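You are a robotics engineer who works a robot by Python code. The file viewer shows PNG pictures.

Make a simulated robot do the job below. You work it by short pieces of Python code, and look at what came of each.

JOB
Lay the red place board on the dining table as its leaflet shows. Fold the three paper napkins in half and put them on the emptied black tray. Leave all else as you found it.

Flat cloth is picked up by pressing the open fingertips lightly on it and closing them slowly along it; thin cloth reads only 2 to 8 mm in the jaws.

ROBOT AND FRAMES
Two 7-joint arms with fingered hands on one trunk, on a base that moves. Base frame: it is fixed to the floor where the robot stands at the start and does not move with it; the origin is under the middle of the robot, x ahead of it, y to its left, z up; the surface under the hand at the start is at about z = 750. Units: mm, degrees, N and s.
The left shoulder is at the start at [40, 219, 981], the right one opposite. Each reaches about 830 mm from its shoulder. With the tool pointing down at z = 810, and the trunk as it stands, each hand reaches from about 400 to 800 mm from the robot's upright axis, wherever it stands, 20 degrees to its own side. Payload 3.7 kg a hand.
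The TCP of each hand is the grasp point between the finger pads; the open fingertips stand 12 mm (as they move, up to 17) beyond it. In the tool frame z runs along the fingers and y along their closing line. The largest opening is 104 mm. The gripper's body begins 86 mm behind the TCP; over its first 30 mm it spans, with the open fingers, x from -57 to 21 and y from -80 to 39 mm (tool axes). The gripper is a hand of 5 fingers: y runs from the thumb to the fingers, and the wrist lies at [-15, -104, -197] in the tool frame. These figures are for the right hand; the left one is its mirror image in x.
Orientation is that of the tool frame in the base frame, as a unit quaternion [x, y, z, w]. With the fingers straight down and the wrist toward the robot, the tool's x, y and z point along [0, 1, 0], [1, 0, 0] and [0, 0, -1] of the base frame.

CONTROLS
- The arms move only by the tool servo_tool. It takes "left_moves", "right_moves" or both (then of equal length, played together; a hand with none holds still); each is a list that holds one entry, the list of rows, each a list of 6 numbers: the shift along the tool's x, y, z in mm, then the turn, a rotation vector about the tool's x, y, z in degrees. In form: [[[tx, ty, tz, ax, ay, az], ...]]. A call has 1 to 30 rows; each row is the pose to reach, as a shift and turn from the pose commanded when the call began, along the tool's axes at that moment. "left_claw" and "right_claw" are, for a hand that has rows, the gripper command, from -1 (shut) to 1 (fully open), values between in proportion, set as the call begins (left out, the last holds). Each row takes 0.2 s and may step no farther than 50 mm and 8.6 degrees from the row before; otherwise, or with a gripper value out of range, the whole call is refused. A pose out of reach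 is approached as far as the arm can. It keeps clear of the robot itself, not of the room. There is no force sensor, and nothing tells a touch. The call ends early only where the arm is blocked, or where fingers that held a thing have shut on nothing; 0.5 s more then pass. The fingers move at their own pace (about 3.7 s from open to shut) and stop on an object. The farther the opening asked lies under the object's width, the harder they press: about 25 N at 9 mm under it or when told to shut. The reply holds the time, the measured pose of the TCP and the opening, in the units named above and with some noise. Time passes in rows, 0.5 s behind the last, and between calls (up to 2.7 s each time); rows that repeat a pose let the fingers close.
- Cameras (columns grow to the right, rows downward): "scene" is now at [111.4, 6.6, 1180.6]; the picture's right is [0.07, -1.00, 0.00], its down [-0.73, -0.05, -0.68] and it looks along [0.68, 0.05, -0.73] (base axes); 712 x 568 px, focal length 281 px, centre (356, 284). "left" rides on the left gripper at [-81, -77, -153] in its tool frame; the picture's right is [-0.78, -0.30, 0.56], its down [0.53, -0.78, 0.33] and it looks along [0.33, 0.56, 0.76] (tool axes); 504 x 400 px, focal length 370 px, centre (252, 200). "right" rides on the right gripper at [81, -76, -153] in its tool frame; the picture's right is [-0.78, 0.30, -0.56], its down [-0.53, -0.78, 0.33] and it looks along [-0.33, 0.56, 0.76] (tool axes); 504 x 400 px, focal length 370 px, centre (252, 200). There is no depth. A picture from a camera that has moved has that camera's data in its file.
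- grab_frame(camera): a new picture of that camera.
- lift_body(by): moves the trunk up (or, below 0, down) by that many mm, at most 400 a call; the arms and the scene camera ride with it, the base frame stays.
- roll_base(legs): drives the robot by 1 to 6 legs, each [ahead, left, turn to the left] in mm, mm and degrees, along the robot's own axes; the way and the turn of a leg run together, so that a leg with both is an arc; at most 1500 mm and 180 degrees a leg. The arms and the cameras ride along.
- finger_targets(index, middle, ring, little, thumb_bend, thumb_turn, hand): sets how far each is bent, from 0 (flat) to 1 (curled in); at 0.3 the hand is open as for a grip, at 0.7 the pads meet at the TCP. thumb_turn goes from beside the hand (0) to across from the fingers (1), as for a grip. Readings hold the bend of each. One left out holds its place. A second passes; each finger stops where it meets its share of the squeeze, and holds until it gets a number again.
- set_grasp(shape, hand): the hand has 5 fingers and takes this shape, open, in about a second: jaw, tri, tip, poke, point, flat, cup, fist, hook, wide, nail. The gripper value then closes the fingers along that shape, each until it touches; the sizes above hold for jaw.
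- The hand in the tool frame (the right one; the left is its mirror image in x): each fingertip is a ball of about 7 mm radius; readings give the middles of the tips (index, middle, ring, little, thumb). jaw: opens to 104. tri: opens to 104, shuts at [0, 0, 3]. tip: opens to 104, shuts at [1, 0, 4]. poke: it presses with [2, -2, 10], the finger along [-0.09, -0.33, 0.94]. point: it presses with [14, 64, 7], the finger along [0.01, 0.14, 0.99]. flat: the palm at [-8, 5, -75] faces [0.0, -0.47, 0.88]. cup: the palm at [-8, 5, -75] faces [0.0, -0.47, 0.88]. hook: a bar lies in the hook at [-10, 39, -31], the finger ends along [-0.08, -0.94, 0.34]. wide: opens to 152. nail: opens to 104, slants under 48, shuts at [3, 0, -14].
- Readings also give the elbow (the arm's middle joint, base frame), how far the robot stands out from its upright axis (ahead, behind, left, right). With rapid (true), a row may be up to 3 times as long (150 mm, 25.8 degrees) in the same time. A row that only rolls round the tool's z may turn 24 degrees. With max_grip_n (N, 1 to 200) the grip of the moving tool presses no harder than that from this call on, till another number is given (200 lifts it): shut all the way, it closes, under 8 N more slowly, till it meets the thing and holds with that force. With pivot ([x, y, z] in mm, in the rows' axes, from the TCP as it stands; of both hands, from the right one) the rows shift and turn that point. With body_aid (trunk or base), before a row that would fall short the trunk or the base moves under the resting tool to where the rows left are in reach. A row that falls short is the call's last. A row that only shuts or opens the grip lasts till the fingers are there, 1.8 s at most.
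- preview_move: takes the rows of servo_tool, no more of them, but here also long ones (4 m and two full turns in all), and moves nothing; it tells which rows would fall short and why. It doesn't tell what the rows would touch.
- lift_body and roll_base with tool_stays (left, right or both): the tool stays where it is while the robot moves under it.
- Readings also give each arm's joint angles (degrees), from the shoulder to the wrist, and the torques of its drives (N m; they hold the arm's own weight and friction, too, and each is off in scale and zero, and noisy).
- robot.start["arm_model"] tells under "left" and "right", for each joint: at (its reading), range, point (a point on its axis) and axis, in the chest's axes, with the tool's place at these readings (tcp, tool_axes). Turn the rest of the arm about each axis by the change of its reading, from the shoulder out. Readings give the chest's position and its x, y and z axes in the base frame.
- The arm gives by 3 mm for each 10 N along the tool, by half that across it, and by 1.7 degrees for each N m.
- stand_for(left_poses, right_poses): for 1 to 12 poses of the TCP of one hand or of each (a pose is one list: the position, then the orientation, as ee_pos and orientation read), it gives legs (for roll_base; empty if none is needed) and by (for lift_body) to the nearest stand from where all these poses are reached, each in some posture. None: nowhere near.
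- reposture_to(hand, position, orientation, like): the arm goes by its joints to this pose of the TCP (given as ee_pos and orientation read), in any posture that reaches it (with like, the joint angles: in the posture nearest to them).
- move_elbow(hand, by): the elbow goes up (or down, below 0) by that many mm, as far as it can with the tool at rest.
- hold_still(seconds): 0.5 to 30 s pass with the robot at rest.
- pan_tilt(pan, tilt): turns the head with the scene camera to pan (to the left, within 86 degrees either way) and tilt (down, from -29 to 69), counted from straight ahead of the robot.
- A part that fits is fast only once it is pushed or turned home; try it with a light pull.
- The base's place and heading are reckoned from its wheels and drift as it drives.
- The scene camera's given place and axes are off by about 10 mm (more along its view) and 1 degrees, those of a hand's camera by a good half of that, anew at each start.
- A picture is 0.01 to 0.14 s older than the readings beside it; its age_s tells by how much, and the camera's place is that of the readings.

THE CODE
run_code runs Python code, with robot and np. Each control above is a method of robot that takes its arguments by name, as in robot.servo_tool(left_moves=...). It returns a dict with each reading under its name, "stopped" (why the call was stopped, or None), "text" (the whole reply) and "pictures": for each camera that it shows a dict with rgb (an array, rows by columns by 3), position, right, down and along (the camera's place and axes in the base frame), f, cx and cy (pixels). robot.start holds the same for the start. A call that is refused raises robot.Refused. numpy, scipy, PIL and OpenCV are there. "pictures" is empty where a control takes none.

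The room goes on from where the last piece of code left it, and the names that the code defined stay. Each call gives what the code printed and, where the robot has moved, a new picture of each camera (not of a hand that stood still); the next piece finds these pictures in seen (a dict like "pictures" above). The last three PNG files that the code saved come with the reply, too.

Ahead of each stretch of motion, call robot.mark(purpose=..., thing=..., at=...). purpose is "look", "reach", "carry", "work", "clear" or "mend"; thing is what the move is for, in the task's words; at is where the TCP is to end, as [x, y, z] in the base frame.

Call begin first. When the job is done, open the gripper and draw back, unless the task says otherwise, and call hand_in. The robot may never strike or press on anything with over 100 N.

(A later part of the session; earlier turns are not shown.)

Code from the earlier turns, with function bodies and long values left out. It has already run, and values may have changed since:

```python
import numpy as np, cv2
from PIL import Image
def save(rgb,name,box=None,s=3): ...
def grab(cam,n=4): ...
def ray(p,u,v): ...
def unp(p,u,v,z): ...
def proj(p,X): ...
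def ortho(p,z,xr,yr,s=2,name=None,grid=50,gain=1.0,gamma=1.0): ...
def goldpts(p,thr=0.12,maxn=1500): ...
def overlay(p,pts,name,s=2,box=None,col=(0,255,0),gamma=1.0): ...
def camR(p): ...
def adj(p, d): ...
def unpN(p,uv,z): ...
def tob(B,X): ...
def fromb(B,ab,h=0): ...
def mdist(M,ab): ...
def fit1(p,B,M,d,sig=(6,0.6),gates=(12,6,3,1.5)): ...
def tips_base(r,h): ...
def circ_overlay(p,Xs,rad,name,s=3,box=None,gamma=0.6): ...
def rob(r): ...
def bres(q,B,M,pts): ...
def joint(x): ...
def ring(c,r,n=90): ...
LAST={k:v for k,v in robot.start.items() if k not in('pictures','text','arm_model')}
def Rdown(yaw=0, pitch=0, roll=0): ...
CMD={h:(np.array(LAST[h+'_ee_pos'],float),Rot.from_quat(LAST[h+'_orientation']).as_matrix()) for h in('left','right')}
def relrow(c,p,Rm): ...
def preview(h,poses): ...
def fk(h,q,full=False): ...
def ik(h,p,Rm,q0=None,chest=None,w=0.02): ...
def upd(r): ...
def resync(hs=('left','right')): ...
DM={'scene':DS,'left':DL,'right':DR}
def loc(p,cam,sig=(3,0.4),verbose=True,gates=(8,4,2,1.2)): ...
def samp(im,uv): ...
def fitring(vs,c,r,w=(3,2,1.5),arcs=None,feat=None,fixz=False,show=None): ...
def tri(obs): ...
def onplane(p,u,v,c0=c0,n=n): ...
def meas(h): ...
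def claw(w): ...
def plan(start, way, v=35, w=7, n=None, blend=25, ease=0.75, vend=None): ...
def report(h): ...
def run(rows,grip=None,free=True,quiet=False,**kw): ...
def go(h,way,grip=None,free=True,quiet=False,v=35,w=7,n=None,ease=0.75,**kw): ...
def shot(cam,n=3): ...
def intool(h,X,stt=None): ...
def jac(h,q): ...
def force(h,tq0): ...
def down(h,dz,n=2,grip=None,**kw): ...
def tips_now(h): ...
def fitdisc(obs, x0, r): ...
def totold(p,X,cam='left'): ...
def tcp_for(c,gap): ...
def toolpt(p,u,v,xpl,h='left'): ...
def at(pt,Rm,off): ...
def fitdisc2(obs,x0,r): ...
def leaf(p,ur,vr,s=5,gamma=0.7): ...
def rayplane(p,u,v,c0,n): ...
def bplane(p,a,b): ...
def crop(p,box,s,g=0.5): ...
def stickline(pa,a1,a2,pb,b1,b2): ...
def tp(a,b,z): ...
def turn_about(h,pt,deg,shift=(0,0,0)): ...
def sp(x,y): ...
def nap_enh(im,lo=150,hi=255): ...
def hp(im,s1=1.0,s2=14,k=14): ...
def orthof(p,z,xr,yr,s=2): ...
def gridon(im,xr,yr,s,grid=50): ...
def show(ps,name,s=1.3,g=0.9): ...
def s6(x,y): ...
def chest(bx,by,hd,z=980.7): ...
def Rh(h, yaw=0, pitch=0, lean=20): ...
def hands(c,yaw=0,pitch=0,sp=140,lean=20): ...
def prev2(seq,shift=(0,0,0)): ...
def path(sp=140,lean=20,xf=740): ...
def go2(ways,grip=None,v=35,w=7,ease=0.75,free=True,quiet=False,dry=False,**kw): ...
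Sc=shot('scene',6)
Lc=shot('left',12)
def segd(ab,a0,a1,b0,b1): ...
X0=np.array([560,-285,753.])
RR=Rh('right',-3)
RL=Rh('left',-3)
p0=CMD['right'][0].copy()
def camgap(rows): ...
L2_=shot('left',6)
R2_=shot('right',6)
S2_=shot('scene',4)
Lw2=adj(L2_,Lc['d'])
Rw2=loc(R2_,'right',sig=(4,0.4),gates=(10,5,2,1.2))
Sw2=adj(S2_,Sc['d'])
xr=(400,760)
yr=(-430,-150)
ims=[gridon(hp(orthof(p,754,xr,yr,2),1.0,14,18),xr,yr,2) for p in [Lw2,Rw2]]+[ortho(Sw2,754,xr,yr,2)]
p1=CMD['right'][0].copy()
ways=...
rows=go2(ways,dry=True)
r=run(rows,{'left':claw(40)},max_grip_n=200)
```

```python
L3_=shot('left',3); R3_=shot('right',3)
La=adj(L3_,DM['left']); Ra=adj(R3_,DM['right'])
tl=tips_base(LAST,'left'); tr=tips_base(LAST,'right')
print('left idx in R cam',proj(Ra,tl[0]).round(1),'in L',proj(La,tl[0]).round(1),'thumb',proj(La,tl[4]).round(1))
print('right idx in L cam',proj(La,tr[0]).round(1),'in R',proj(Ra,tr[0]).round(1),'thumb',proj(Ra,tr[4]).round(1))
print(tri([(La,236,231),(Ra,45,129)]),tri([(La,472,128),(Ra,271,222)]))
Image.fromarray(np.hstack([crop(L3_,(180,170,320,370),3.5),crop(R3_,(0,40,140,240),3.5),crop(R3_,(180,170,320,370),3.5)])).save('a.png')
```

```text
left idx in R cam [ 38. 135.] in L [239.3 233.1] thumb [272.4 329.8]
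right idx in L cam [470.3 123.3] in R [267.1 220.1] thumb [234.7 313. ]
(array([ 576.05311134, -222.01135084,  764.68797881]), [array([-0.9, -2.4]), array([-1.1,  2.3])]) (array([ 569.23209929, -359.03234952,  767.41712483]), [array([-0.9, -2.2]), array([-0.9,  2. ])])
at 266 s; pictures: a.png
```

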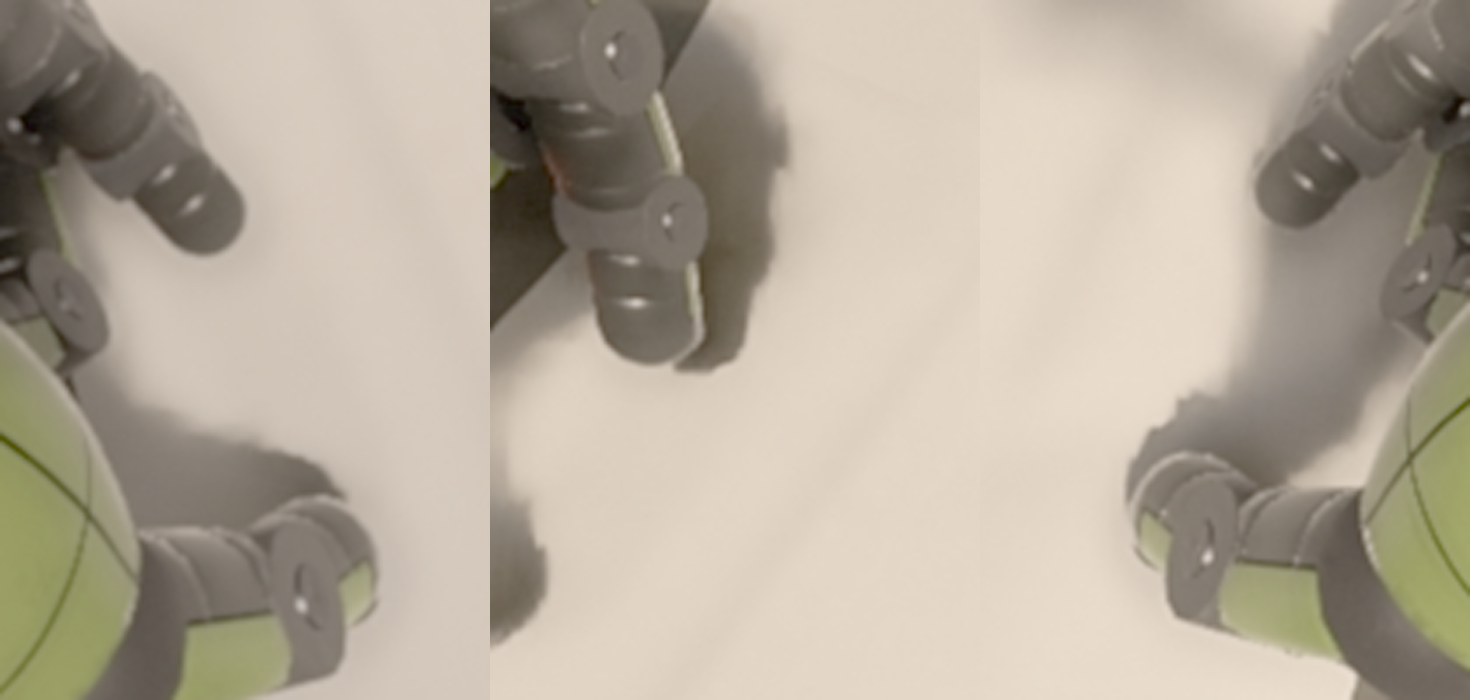

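```python
def both(dz,n=1,grip=None,quiet=True,**kw):
    rows={h:[(CMD[h][0]+[0,0,-dz[h]*(i+1)/n],CMD[h][1]) for i in range(n)] for h in ['left','right']}
    return run(rows,grip,free=False,quiet=quiet,**kw)
def state(tq):
    for h in ['left','right']:
        p,_=meas(h); T=tips_base(LAST,h)[[0,4]]
        print(h[0],'z',p[2].round(1),'err',(p-CMD[h][0]).round(1),'F',force(h,tq[h]).round(1),'w',LAST[h+'_width'],'tips',T.round(1).tolist())
RL2=Rh('left',-3,0.7); RR2=Rh('right',-3,0.7)
rows={'left':plan(CMD['left'],[(np.array([542.8,-222.5,766.0]),RL2,4)],n=3,ease=0.4),'right':plan(CMD['right'],[(np.array([539.7,-356,767.5]),RR2,4)],n=3,ease=0.4)}
tqA={h:list(LAST[h+'_joint torques']) for h in ['left','right']}
run(rows,free=False,quiet=True); state(tqA)
tqB={h:list(LAST[h+'_joint torques']) for h in ['left','right']}
both({'left':2.0,'right':2.3}); state(tqB)
```

```text
l z 766.6 err [-0.4  0.8  0.6] F [ 1.1 -0.5 -1.7] w 38.6 tips [[568.0, -224.7, 762.5], [514.9, -222.1, 763.1]]
r z 767.8 err [0.1 0.4 0.3] F [-1.1 -0.3  0.8] w 42.1 tips [[567.0, -356.1, 764.7], [512.0, -352.9, 765.1]]
l z 764.2 err [-0.2  0.9  0.2] F [ 1.5 -1.1 -1.8] w 38.6 tips [[568.2, -224.6, 760.1], [515.1, -222.0, 760.6]]
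r z 765.8 err [1.1 0.4 0.6] F [ 0.8  0.3 -0.4] w 42.1 tips [[568.0, -356.1, 762.7], [513.0, -352.9, 763.1]]
at 268 s; pictures: scene, right, left
```

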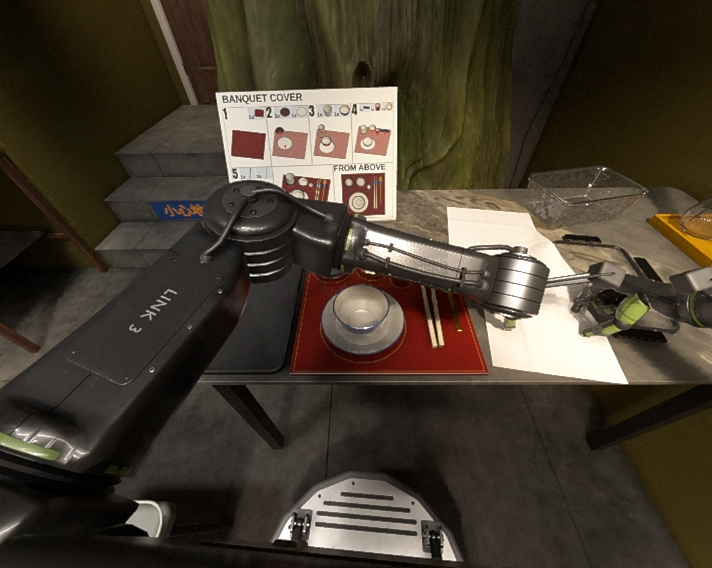

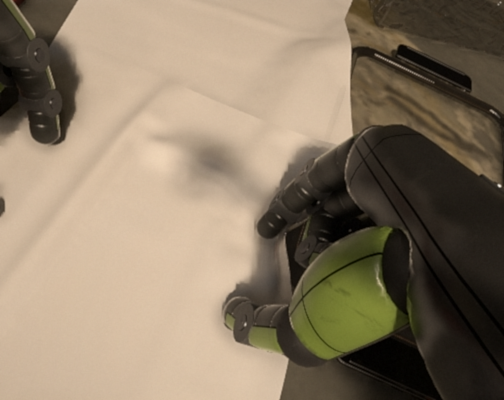

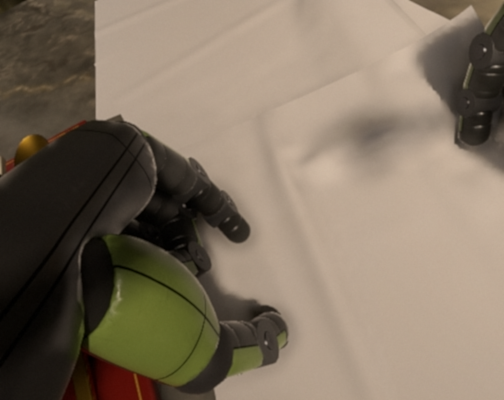

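```python
L4_=shot('left',3); R4_=shot('right',3); S4_=shot('scene',3)
Image.fromarray(np.hstack([crop(R3_,(200,20,420,320),3,0.6),crop(R4_,(200,20,420,320),3,0.6)])).save('a.png')
Image.fromarray(np.hstack([crop(L3_,(240,0,504,240),3,0.9),crop(L4_,(240,0,504,240),3,0.9)])).save('b.png')
Image.fromarray(np.hstack([crop(S2_,(520,220,712,390),4,0.9),crop(S4_,(520,220,712,390),4,0.9)])).save('c.png')
```

```text
at 268 s; pictures: a.png, b.png, c.png
```

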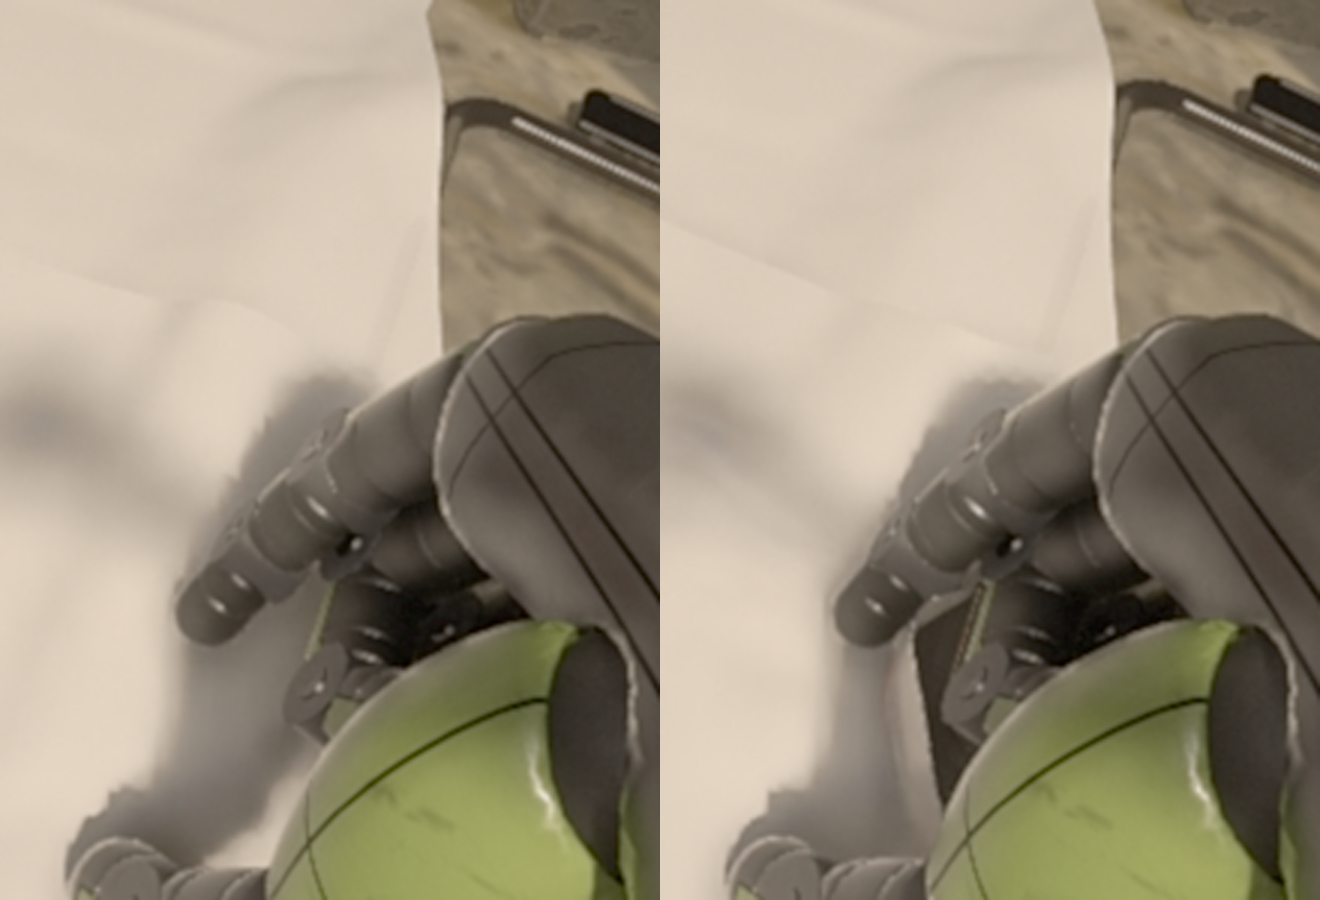

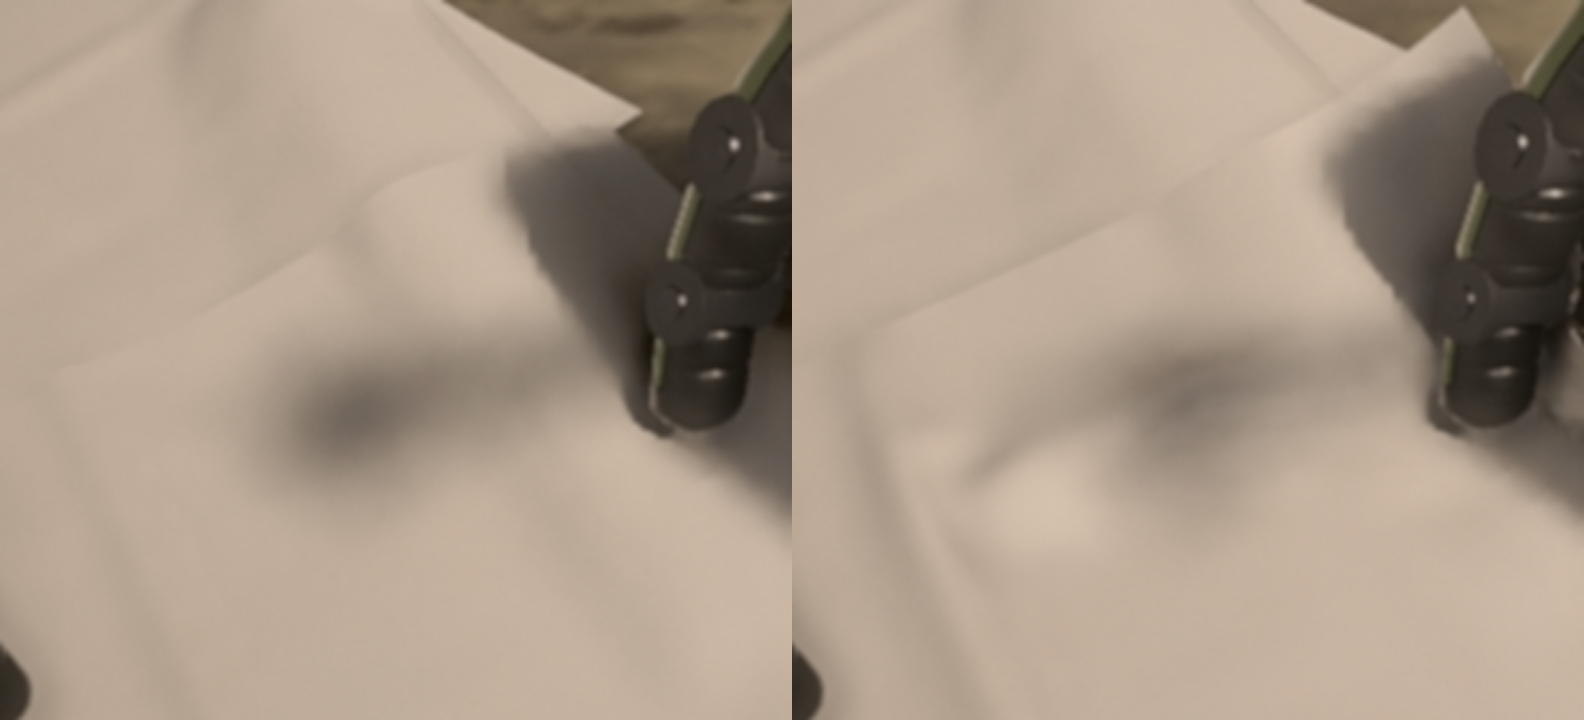

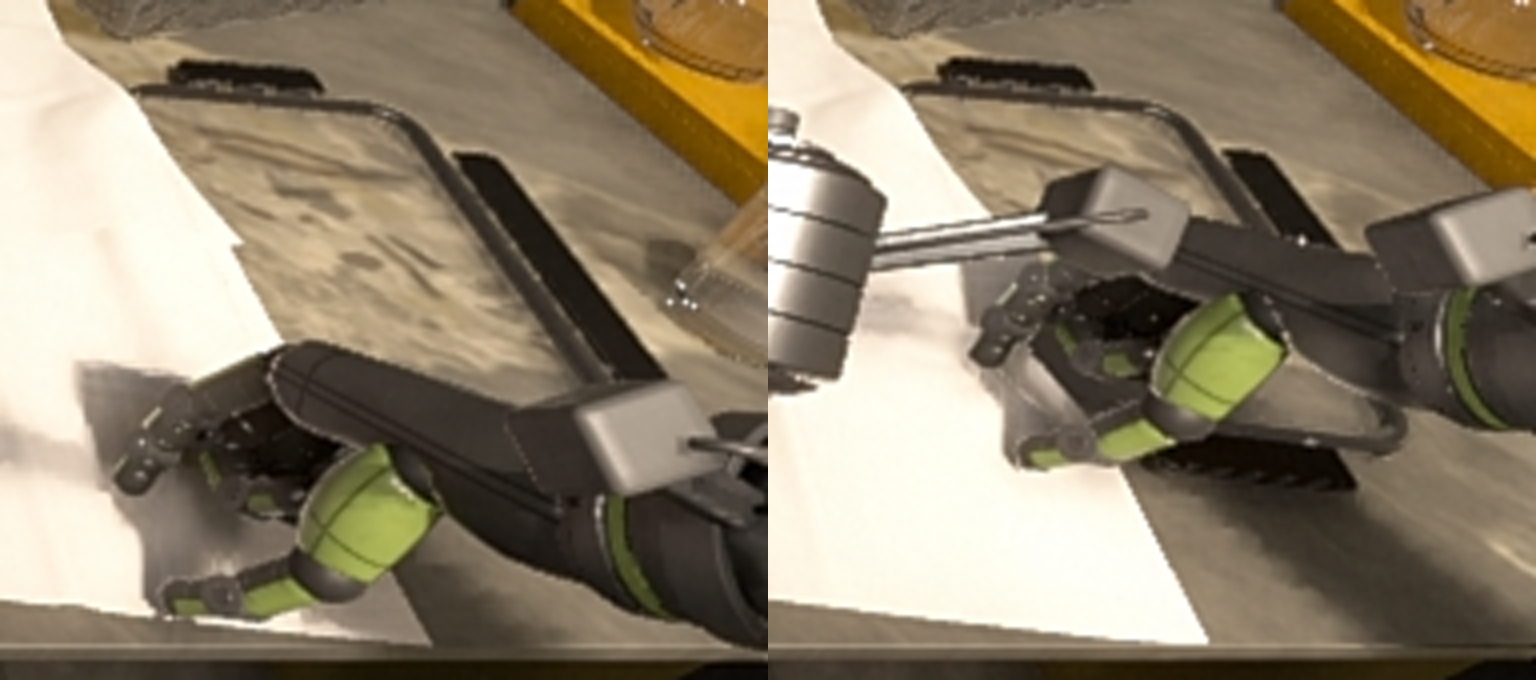

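```python
done={'left':False,'right':False}
for i in range(4):
    both({h:(0 if done[h] else 1.5) for h in done}); state(tqB)
    for h in done:
        e=meas(h)[0]-CMD[h][0]
        if force(h,tqB[h])[2]>1.8 or e[2]>1.5: done[h]=True
    if all(done.values()): break
print(done)
```

```text
l z 763.4 err [-0.5  0.9  0.9] F [ 0.3 -0.7  0.7] w 38.6 tips [[567.9, -224.6, 759.2], [514.8, -222.0, 759.9]]
r z 765.9 err [1.1 0.1 2.2] F [2.5 0.3 3.1] w 41.7 tips [[568.0, -356.4, 762.8], [511.7, -353.1, 762.3]]
l z 763.2 err [-0.4  0.8  2.2] F [ 1.  -0.6  2.5] w 38.6 tips [[568.0, -224.7, 759.0], [514.9, -222.1, 759.7]]
r z 766.2 err [0.4 0.2 2.5] F [2.9 0.2 2.9] w 40.6 tips [[567.3, -356.3, 763.1], [512.4, -353.7, 762.9]]
{'left': True, 'right': True}
at 270 s; pictures: scene, right
```

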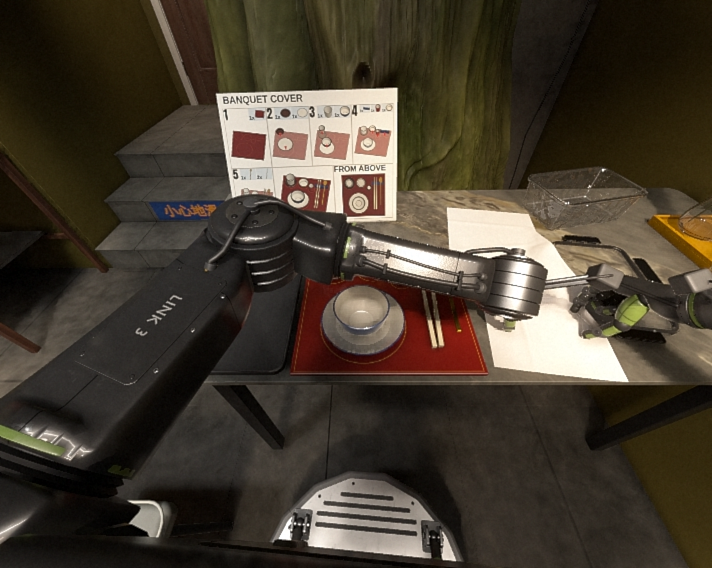

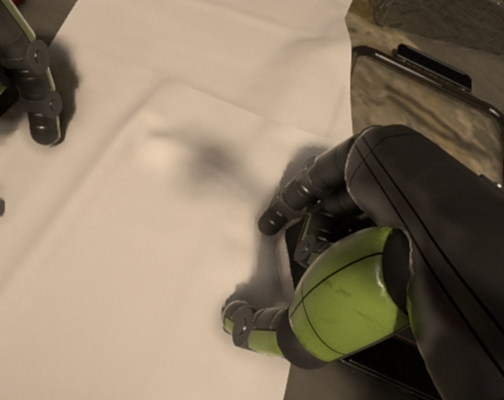

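```python
robot.mark(purpose='work',thing='paper napkin (fold in half)',at=[540,-356,766])
both({'left':0,'right':0},n=3,grip={'left':claw(20),'right':claw(20)}); state(tqB)
```

```text
STOPPED stopped in row 3 (right hand): the held thing left the tool; the commanded pose is now the measured one
left pos [ 544.  -221.6  763.3] err [1.2 0.9 2.3] [ 0.1  0.2 -0.2] w 19.1 bend [0.62, 0.93, 0.95, 0.96, 0.63, 1.0]
   q [91.1, -11.1, -98.1, 86.1, 50.0, -70.4, 111.1] tq [15.13, 0.32, 5.29, -0.64, -0.44, 0.18, 0.1]
right pos [ 541.8 -355.7  766.2] err [2.1 0.3 2.5] [-0.1 -0.2 -0.1] w 19.1 bend [0.61, 0.93, 0.95, 0.96, 0.62, 1.0]
   q [59.2, 93.3, -67.2, 114.7, 86.9, -39.9, 32.1] tq [4.95, 4.88, 5.49, 0.08, -0.16, 0.23, -0.1]
l z 763.3 err [0. 0. 0.] F [ 2.  -0.7  1.4] w 19.1 tips [[560.9, -223.4, 760.0], [524.4, -221.7, 761.5]]
r z 766.2 err [0. 0. 0.] F [2.5 0.4 1.3] w 19.1 tips [[560.2, -355.2, 762.7], [522.3, -353.5, 763.5]]
at 272 s; pictures: scene, right, left
```

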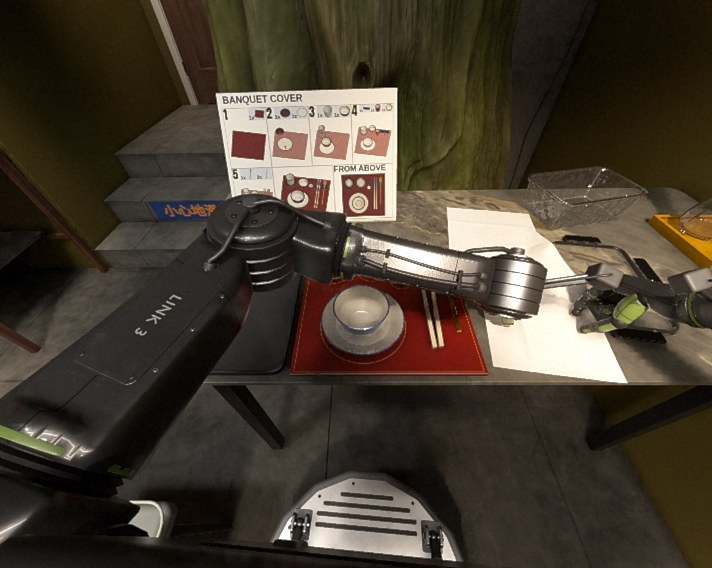

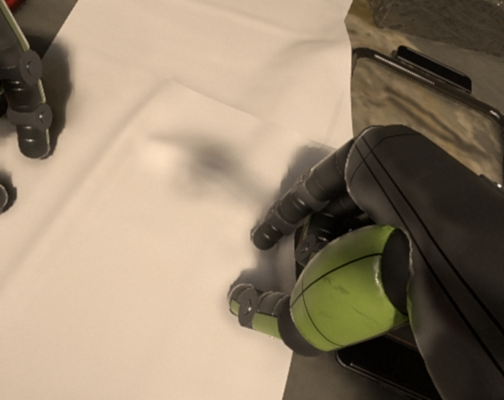

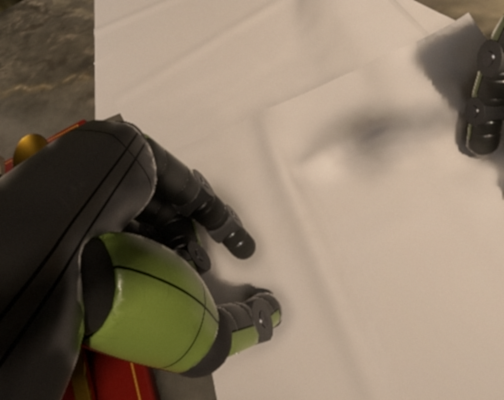

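```python
L5_=shot('left',5); R5_=shot('right',5); S5_=shot('scene',4)
xr=(420,700); yr=(-420,-170)
A=[gridon(hp(orthof(adj(p,DM[c]),754,xr,yr,1.6),1.0,12,14),xr,yr,1.6) for p,c in [(L4_,'left'),(L5_,'left'),(R4_,'right'),(R5_,'right')]]
Image.fromarray(np.hstack(A)).save('a.png')
Image.fromarray(np.hstack([crop(L5_,(170,170,340,380),4,0.7),crop(R5_,(170,170,340,380),4,0.7)])).save('b.png')
Image.fromarray(np.hstack([ortho(adj(p,Sc['d']),753,(400,700),(-430,-150),2) for p in [S2_,S4_,S5_]])).save('c.png')
print(LAST['left_fingertips'],LAST['right_fingertips'])
```

```text
[[0.4, 16.9, 3.5], [9.3, -3.5, -47.7], [25.1, -6.7, -55.4], [36.1, -8.6, -61.8], [-0.6, -19.6, 2.0]] [[0.1, 18.3, 4.1], [-9.3, -3.5, -46.6], [-24.9, -7.0, -56.2], [-37.1, -7.7, -61.6], [0.3, -19.6, 2.6]]
at 272 s; pictures: a.png, b.png, c.png
```

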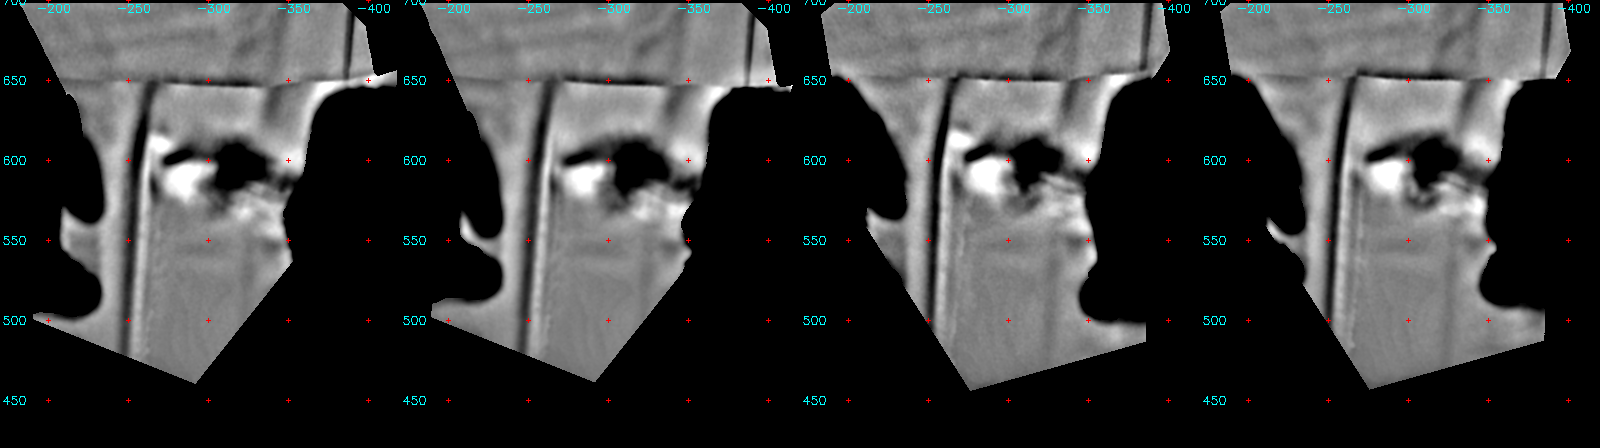

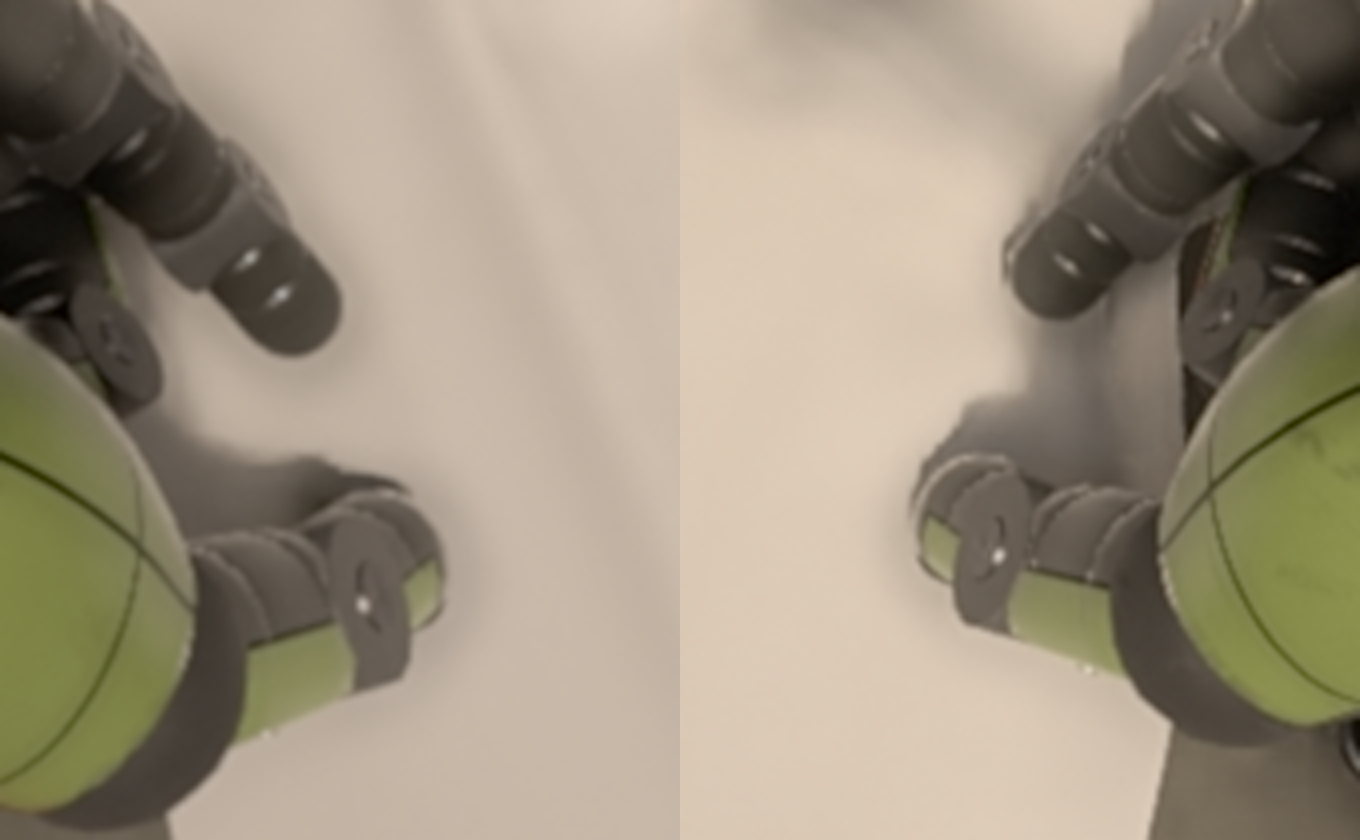

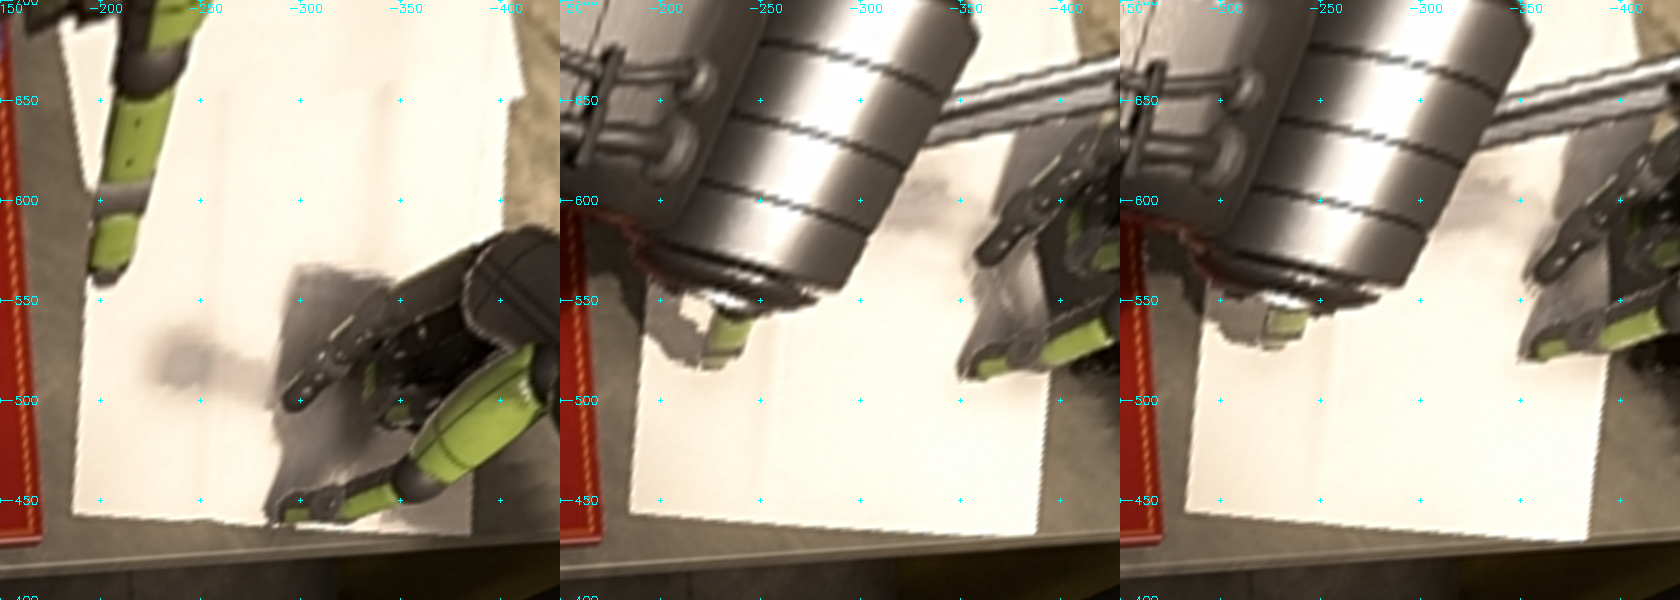

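```python
robot.mark(purpose='mend',thing='paper napkin (regrip with a wide span)',at=[506,-338,766])
RLs=Rh('left',-3,2.0); RRs=Rh('right',-3,2.0)
pl=np.array([543.5,-222,761.3]); pr=np.array([540.5,-356,764.2]); dlt=np.array([-32,1,0])
rows={'left':[(pl,RLs)]+plan((pl,RLs),[(pl+dlt,RLs,10)],n=4,ease=0.5),'right':[(pr,RRs)]+plan((pr,RRs),[(pr+dlt,RRs,10)],n=4,ease=0.5)}
run(rows,free=False,quiet=True); state(tqB)
RL3=Rh('left',-4); RR3=Rh('right',-4)
ways={'left':[(pl+dlt+[0,0,16],RL3,9),(np.array([511,-214,779.]),RL3,1.2)],'right':[(pr+dlt+[0,0,18],RR3,9),(np.array([506,-338,782.]),RR3,3)]}
rows=go2(ways,dry=True); print(camgap(rows))
```

```text
l z 763.2 err [ 1.  -0.6  1.9] F [ 5.2 -1.1  4.2] w 19.9 tips [[529.5, -223.4, 760.5], [496.5, -222.9, 759.0]]
r z 766.1 err [0.5 0.1 1.9] F [ 3.5 -0.1  6.1] w 17.6 tips [[526.5, -354.3, 763.1], [493.0, -353.0, 762.2]]
9 ['every row is in reach']
74.75224736046768
at 274 s; pictures: scene, right, left
```

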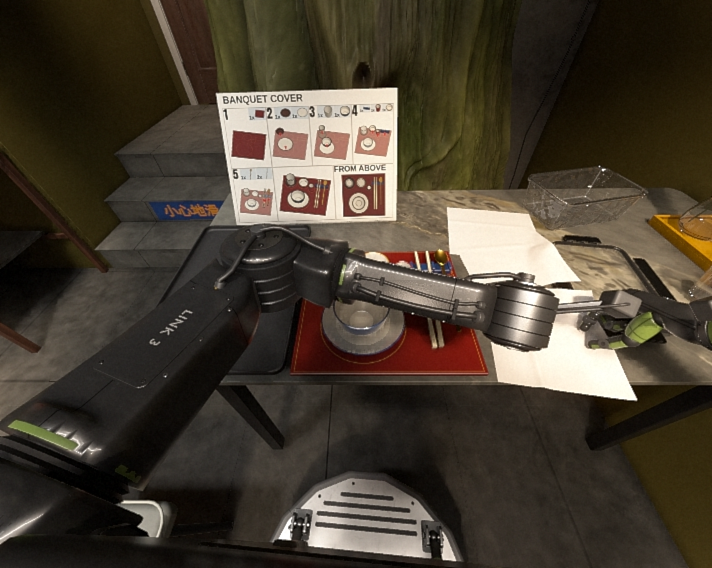

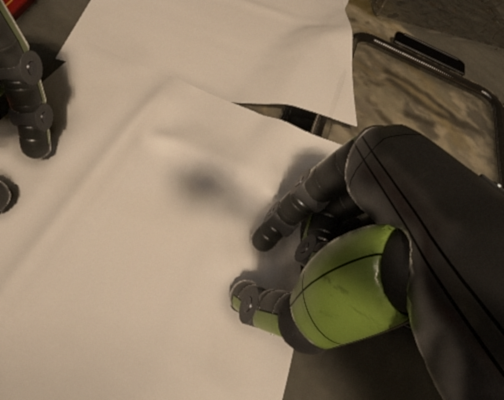

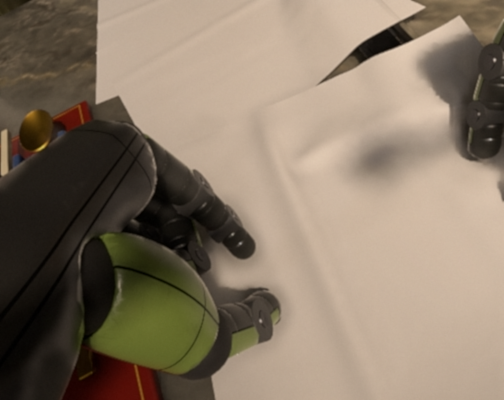

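```python
ways={'left':[(pl+dlt+[0,0,15],RL3,9)],'right':[(pr+dlt+[0,0,16],RR3,9)]}
go2(ways,quiet=True,ease=0.4)
ways={'left':[(np.array([511,-214,777.]),RL3,1.0)],'right':[(np.array([506,-338,780.]),RR3,1.8)]}
go2(ways,grip={'left':claw(98),'right':claw(98)},quiet=True,ease=0.5)
for h in ['left','right']: print(meas(h)[0],LAST[h+'_width'],LAST[h+'_fingertips'],tips_base(LAST,h)[[0,4]].round(1))
L6_=shot('left',5); R6_=shot('right',5); S6_=shot('scene',4)
xr=(390,670); yr=(-420,-170)
A=[gridon(hp(orthof(adj(p,DM[c]),754,xr,yr,2),1.0,12,14),xr,yr,2) for p,c in [(L6_,'left'),(R6_,'right')]]+[ortho(adj(S6_,Sc['d']),753,xr,yr,2)]
Image.fromarray(np.hstack(A)).save('a.png')
```

```text
[ 510.6 -214.1  776. ] 92.8 [[-0.4, 55.1, 3.1], [9.3, -3.5, -47.7], [25.1, -6.7, -55.4], [36.1, -8.6, -61.8], [-0.1, -56.9, 2.7]] [[ 565.5 -219.3  773.3]
 [ 453.8 -211.2  773.5]]
[ 505.3 -337.9  779.1] 93.2 [[0.1, 55.9, 2.5], [-9.3, -3.5, -46.6], [-24.9, -7.0, -56.2], [-37.1, -7.7, -61.6], [0.1, -56.7, 2.8]] [[ 561.1 -340.8  776.8]
 [ 448.8 -333.   776.5]]
at 278 s; pictures: scene, right, left, a.png
```

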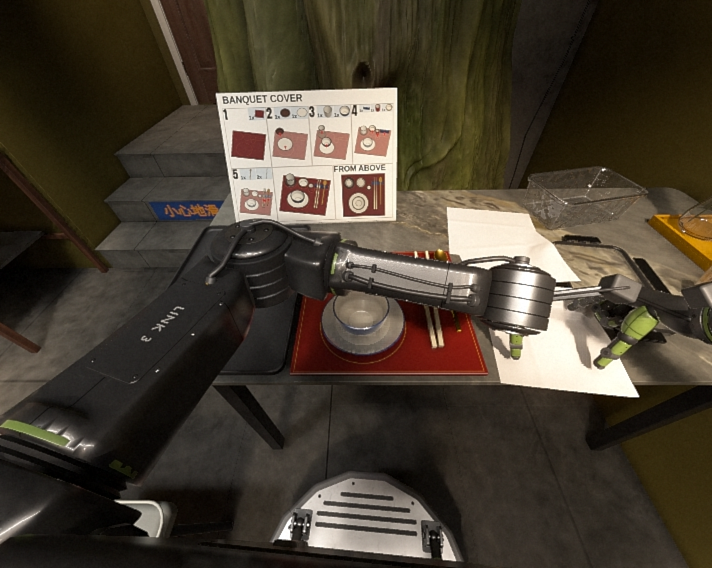

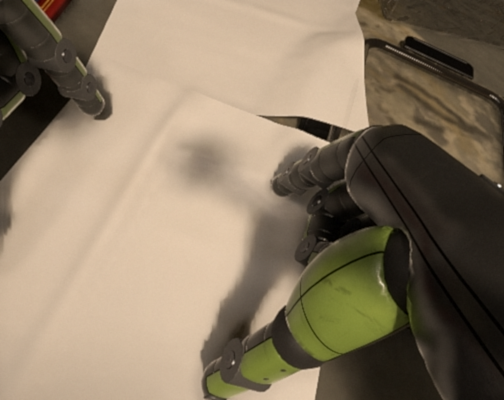

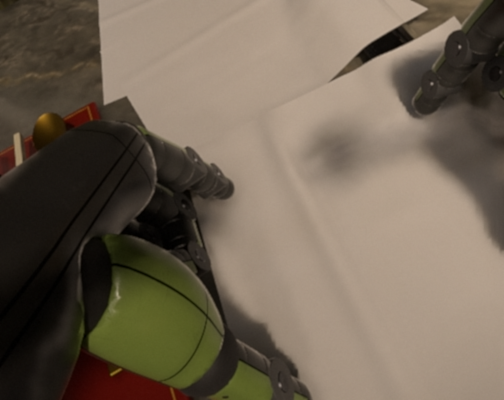

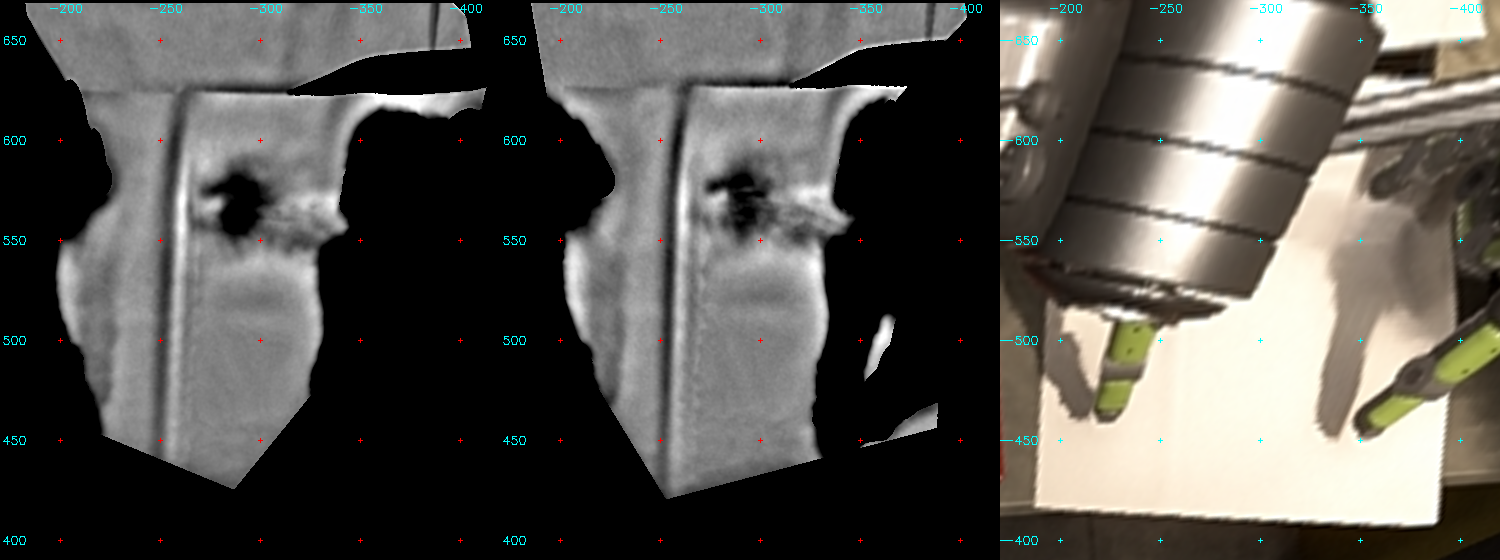

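```python
robot.mark(purpose='work',thing='paper napkin (fold in half)',at=[516,-338,765])
RL3=Rh('left',-3); RR3=Rh('right',-3)
tqB={h:list(LAST[h+'_joint torques']) for h in ['left','right']}
ways={'left':[(np.array([518,-214,768.]),RL3,7),(np.array([518,-214,759.]),RL3,4)],'right':[(np.array([516,-338,771.]),RR3,7),(np.array([516,-338,762.3]),RR3,4)]}
go2(ways,quiet=True,ease=0.5,free=False); state(tqB)
both({'left':0,'right':0},n=2,grip={'left':claw(80),'right':claw(80)}); state(tqB)
print(LAST['left_fingertips'],LAST['right_fingertips'])
```

```text
l z 760.4 err [-0.9  0.   1.4] F [-0.   0.8  3.8] w 92.8 tips [[573.2, -218.5, 758.0], [459.8, -211.9, 757.8]]
r z 763.2 err [0.3 0.2 0.9] F [ 0.1 -0.6  2.6] w 93.2 tips [[572.2, -339.9, 761.1], [459.0, -333.9, 761.1]]
STOPPED stopped in row 2 (left hand): the held thing left the tool; the commanded pose is now the measured one
left pos [ 515.7 -214.1  761.2] err [-2.3 -0.1  2.2] [ 0.   0.2 -0.2] w 82.3 bend [0.37, 0.93, 0.95, 0.96, 0.39, 0.98]
   q [83.1, -9.6, -91.2, 92.1, 43.1, -79.7, 109.1] tq [14.36, -0.19, 5.36, -0.42, -0.78, -0.08, 0.01]
right pos [ 515.9 -337.9  765.4] err [-0.1  0.1  3.1] [ 0.1 -0.  -0.1] w 29.6 bend [0.6, 0.95, 0.97, 0.98, 0.59, 1.0]
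   q [59.2, 96.5, -68.6, 121.1, 83.7, -39.2, 37.6] tq [4.34, 4.63, 5.47, 0.39, -0.23, 0.56, -0.06]
l z 761.2 err [0. 0. 0.] F [-1.4 -0.   3. ] w 82.3 tips [[565.8, -218.1, 758.5], [465.8, -212.4, 759.2]]
r z 765.4 err [0. 0. 0.] F [ 0.3 -0.4  1.3] w 29.6 tips [[536.1, -338.5, 762.3], [495.8, -334.7, 763.1]]
[[-0.3, 50.3, 2.8], [9.3, -3.5, -47.7], [25.1, -6.7, -55.4], [36.1, -8.6, -61.8], [-0.3, -49.9, 2.4]] [[-0.6, 20.2, 3.1], [-9.1, -3.3, -49.7], [-25.4, -7.2, -57.8], [-35.5, -8.1, -63.4], [1.2, -20.2, 2.9]]
at 282 s; pictures: scene, right, left
```

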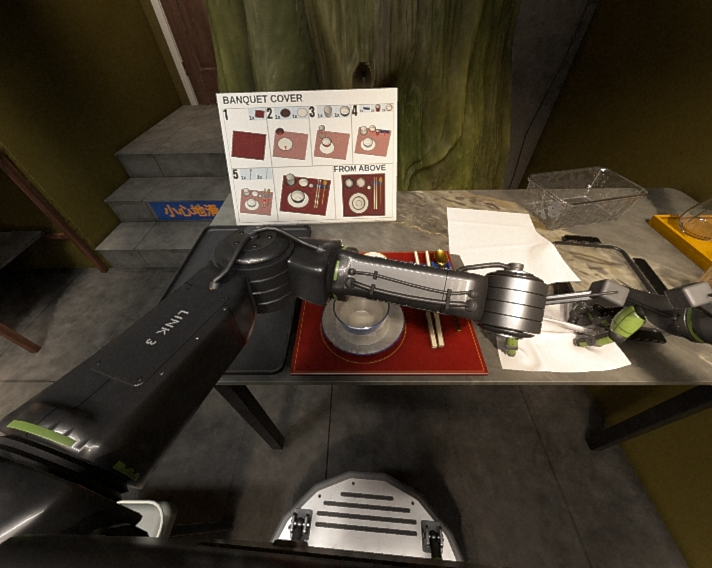

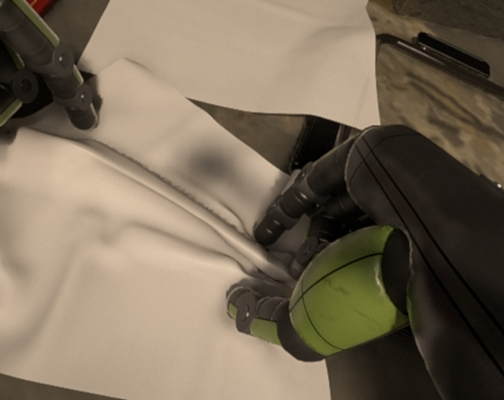

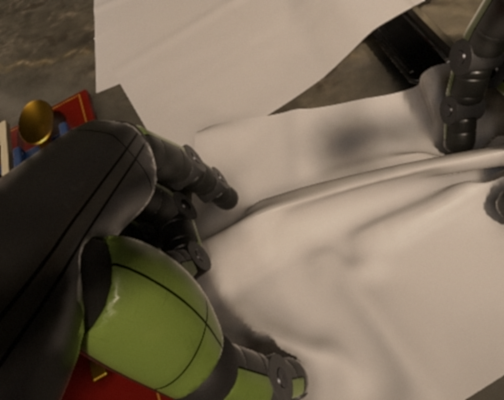

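```python
L7_=shot('left',4); R7_=shot('right',4); S7_=shot('scene',4)
print(r['text'][:600] if 0 else '')
Image.fromarray(crop(L7_,(100,0,504,400),3,0.8)).save('a.png'); Image.fromarray(crop(R7_,(0,0,404,400),3,0.8)).save('b.png')
xr=(390,670); yr=(-420,-170)
A=[ortho(adj(p,DM[c]),755,xr,yr,2,gamma=0.8) for p,c in [(L7_,'left'),(R7_,'right')]]+[ortho(adj(S7_,Sc['d']),753,xr,yr,2,gamma=1.5)]
Image.fromarray(np.hstack(A)).save('c.png')
```

```text
at 282 s; pictures: a.png, b.png, c.png
```

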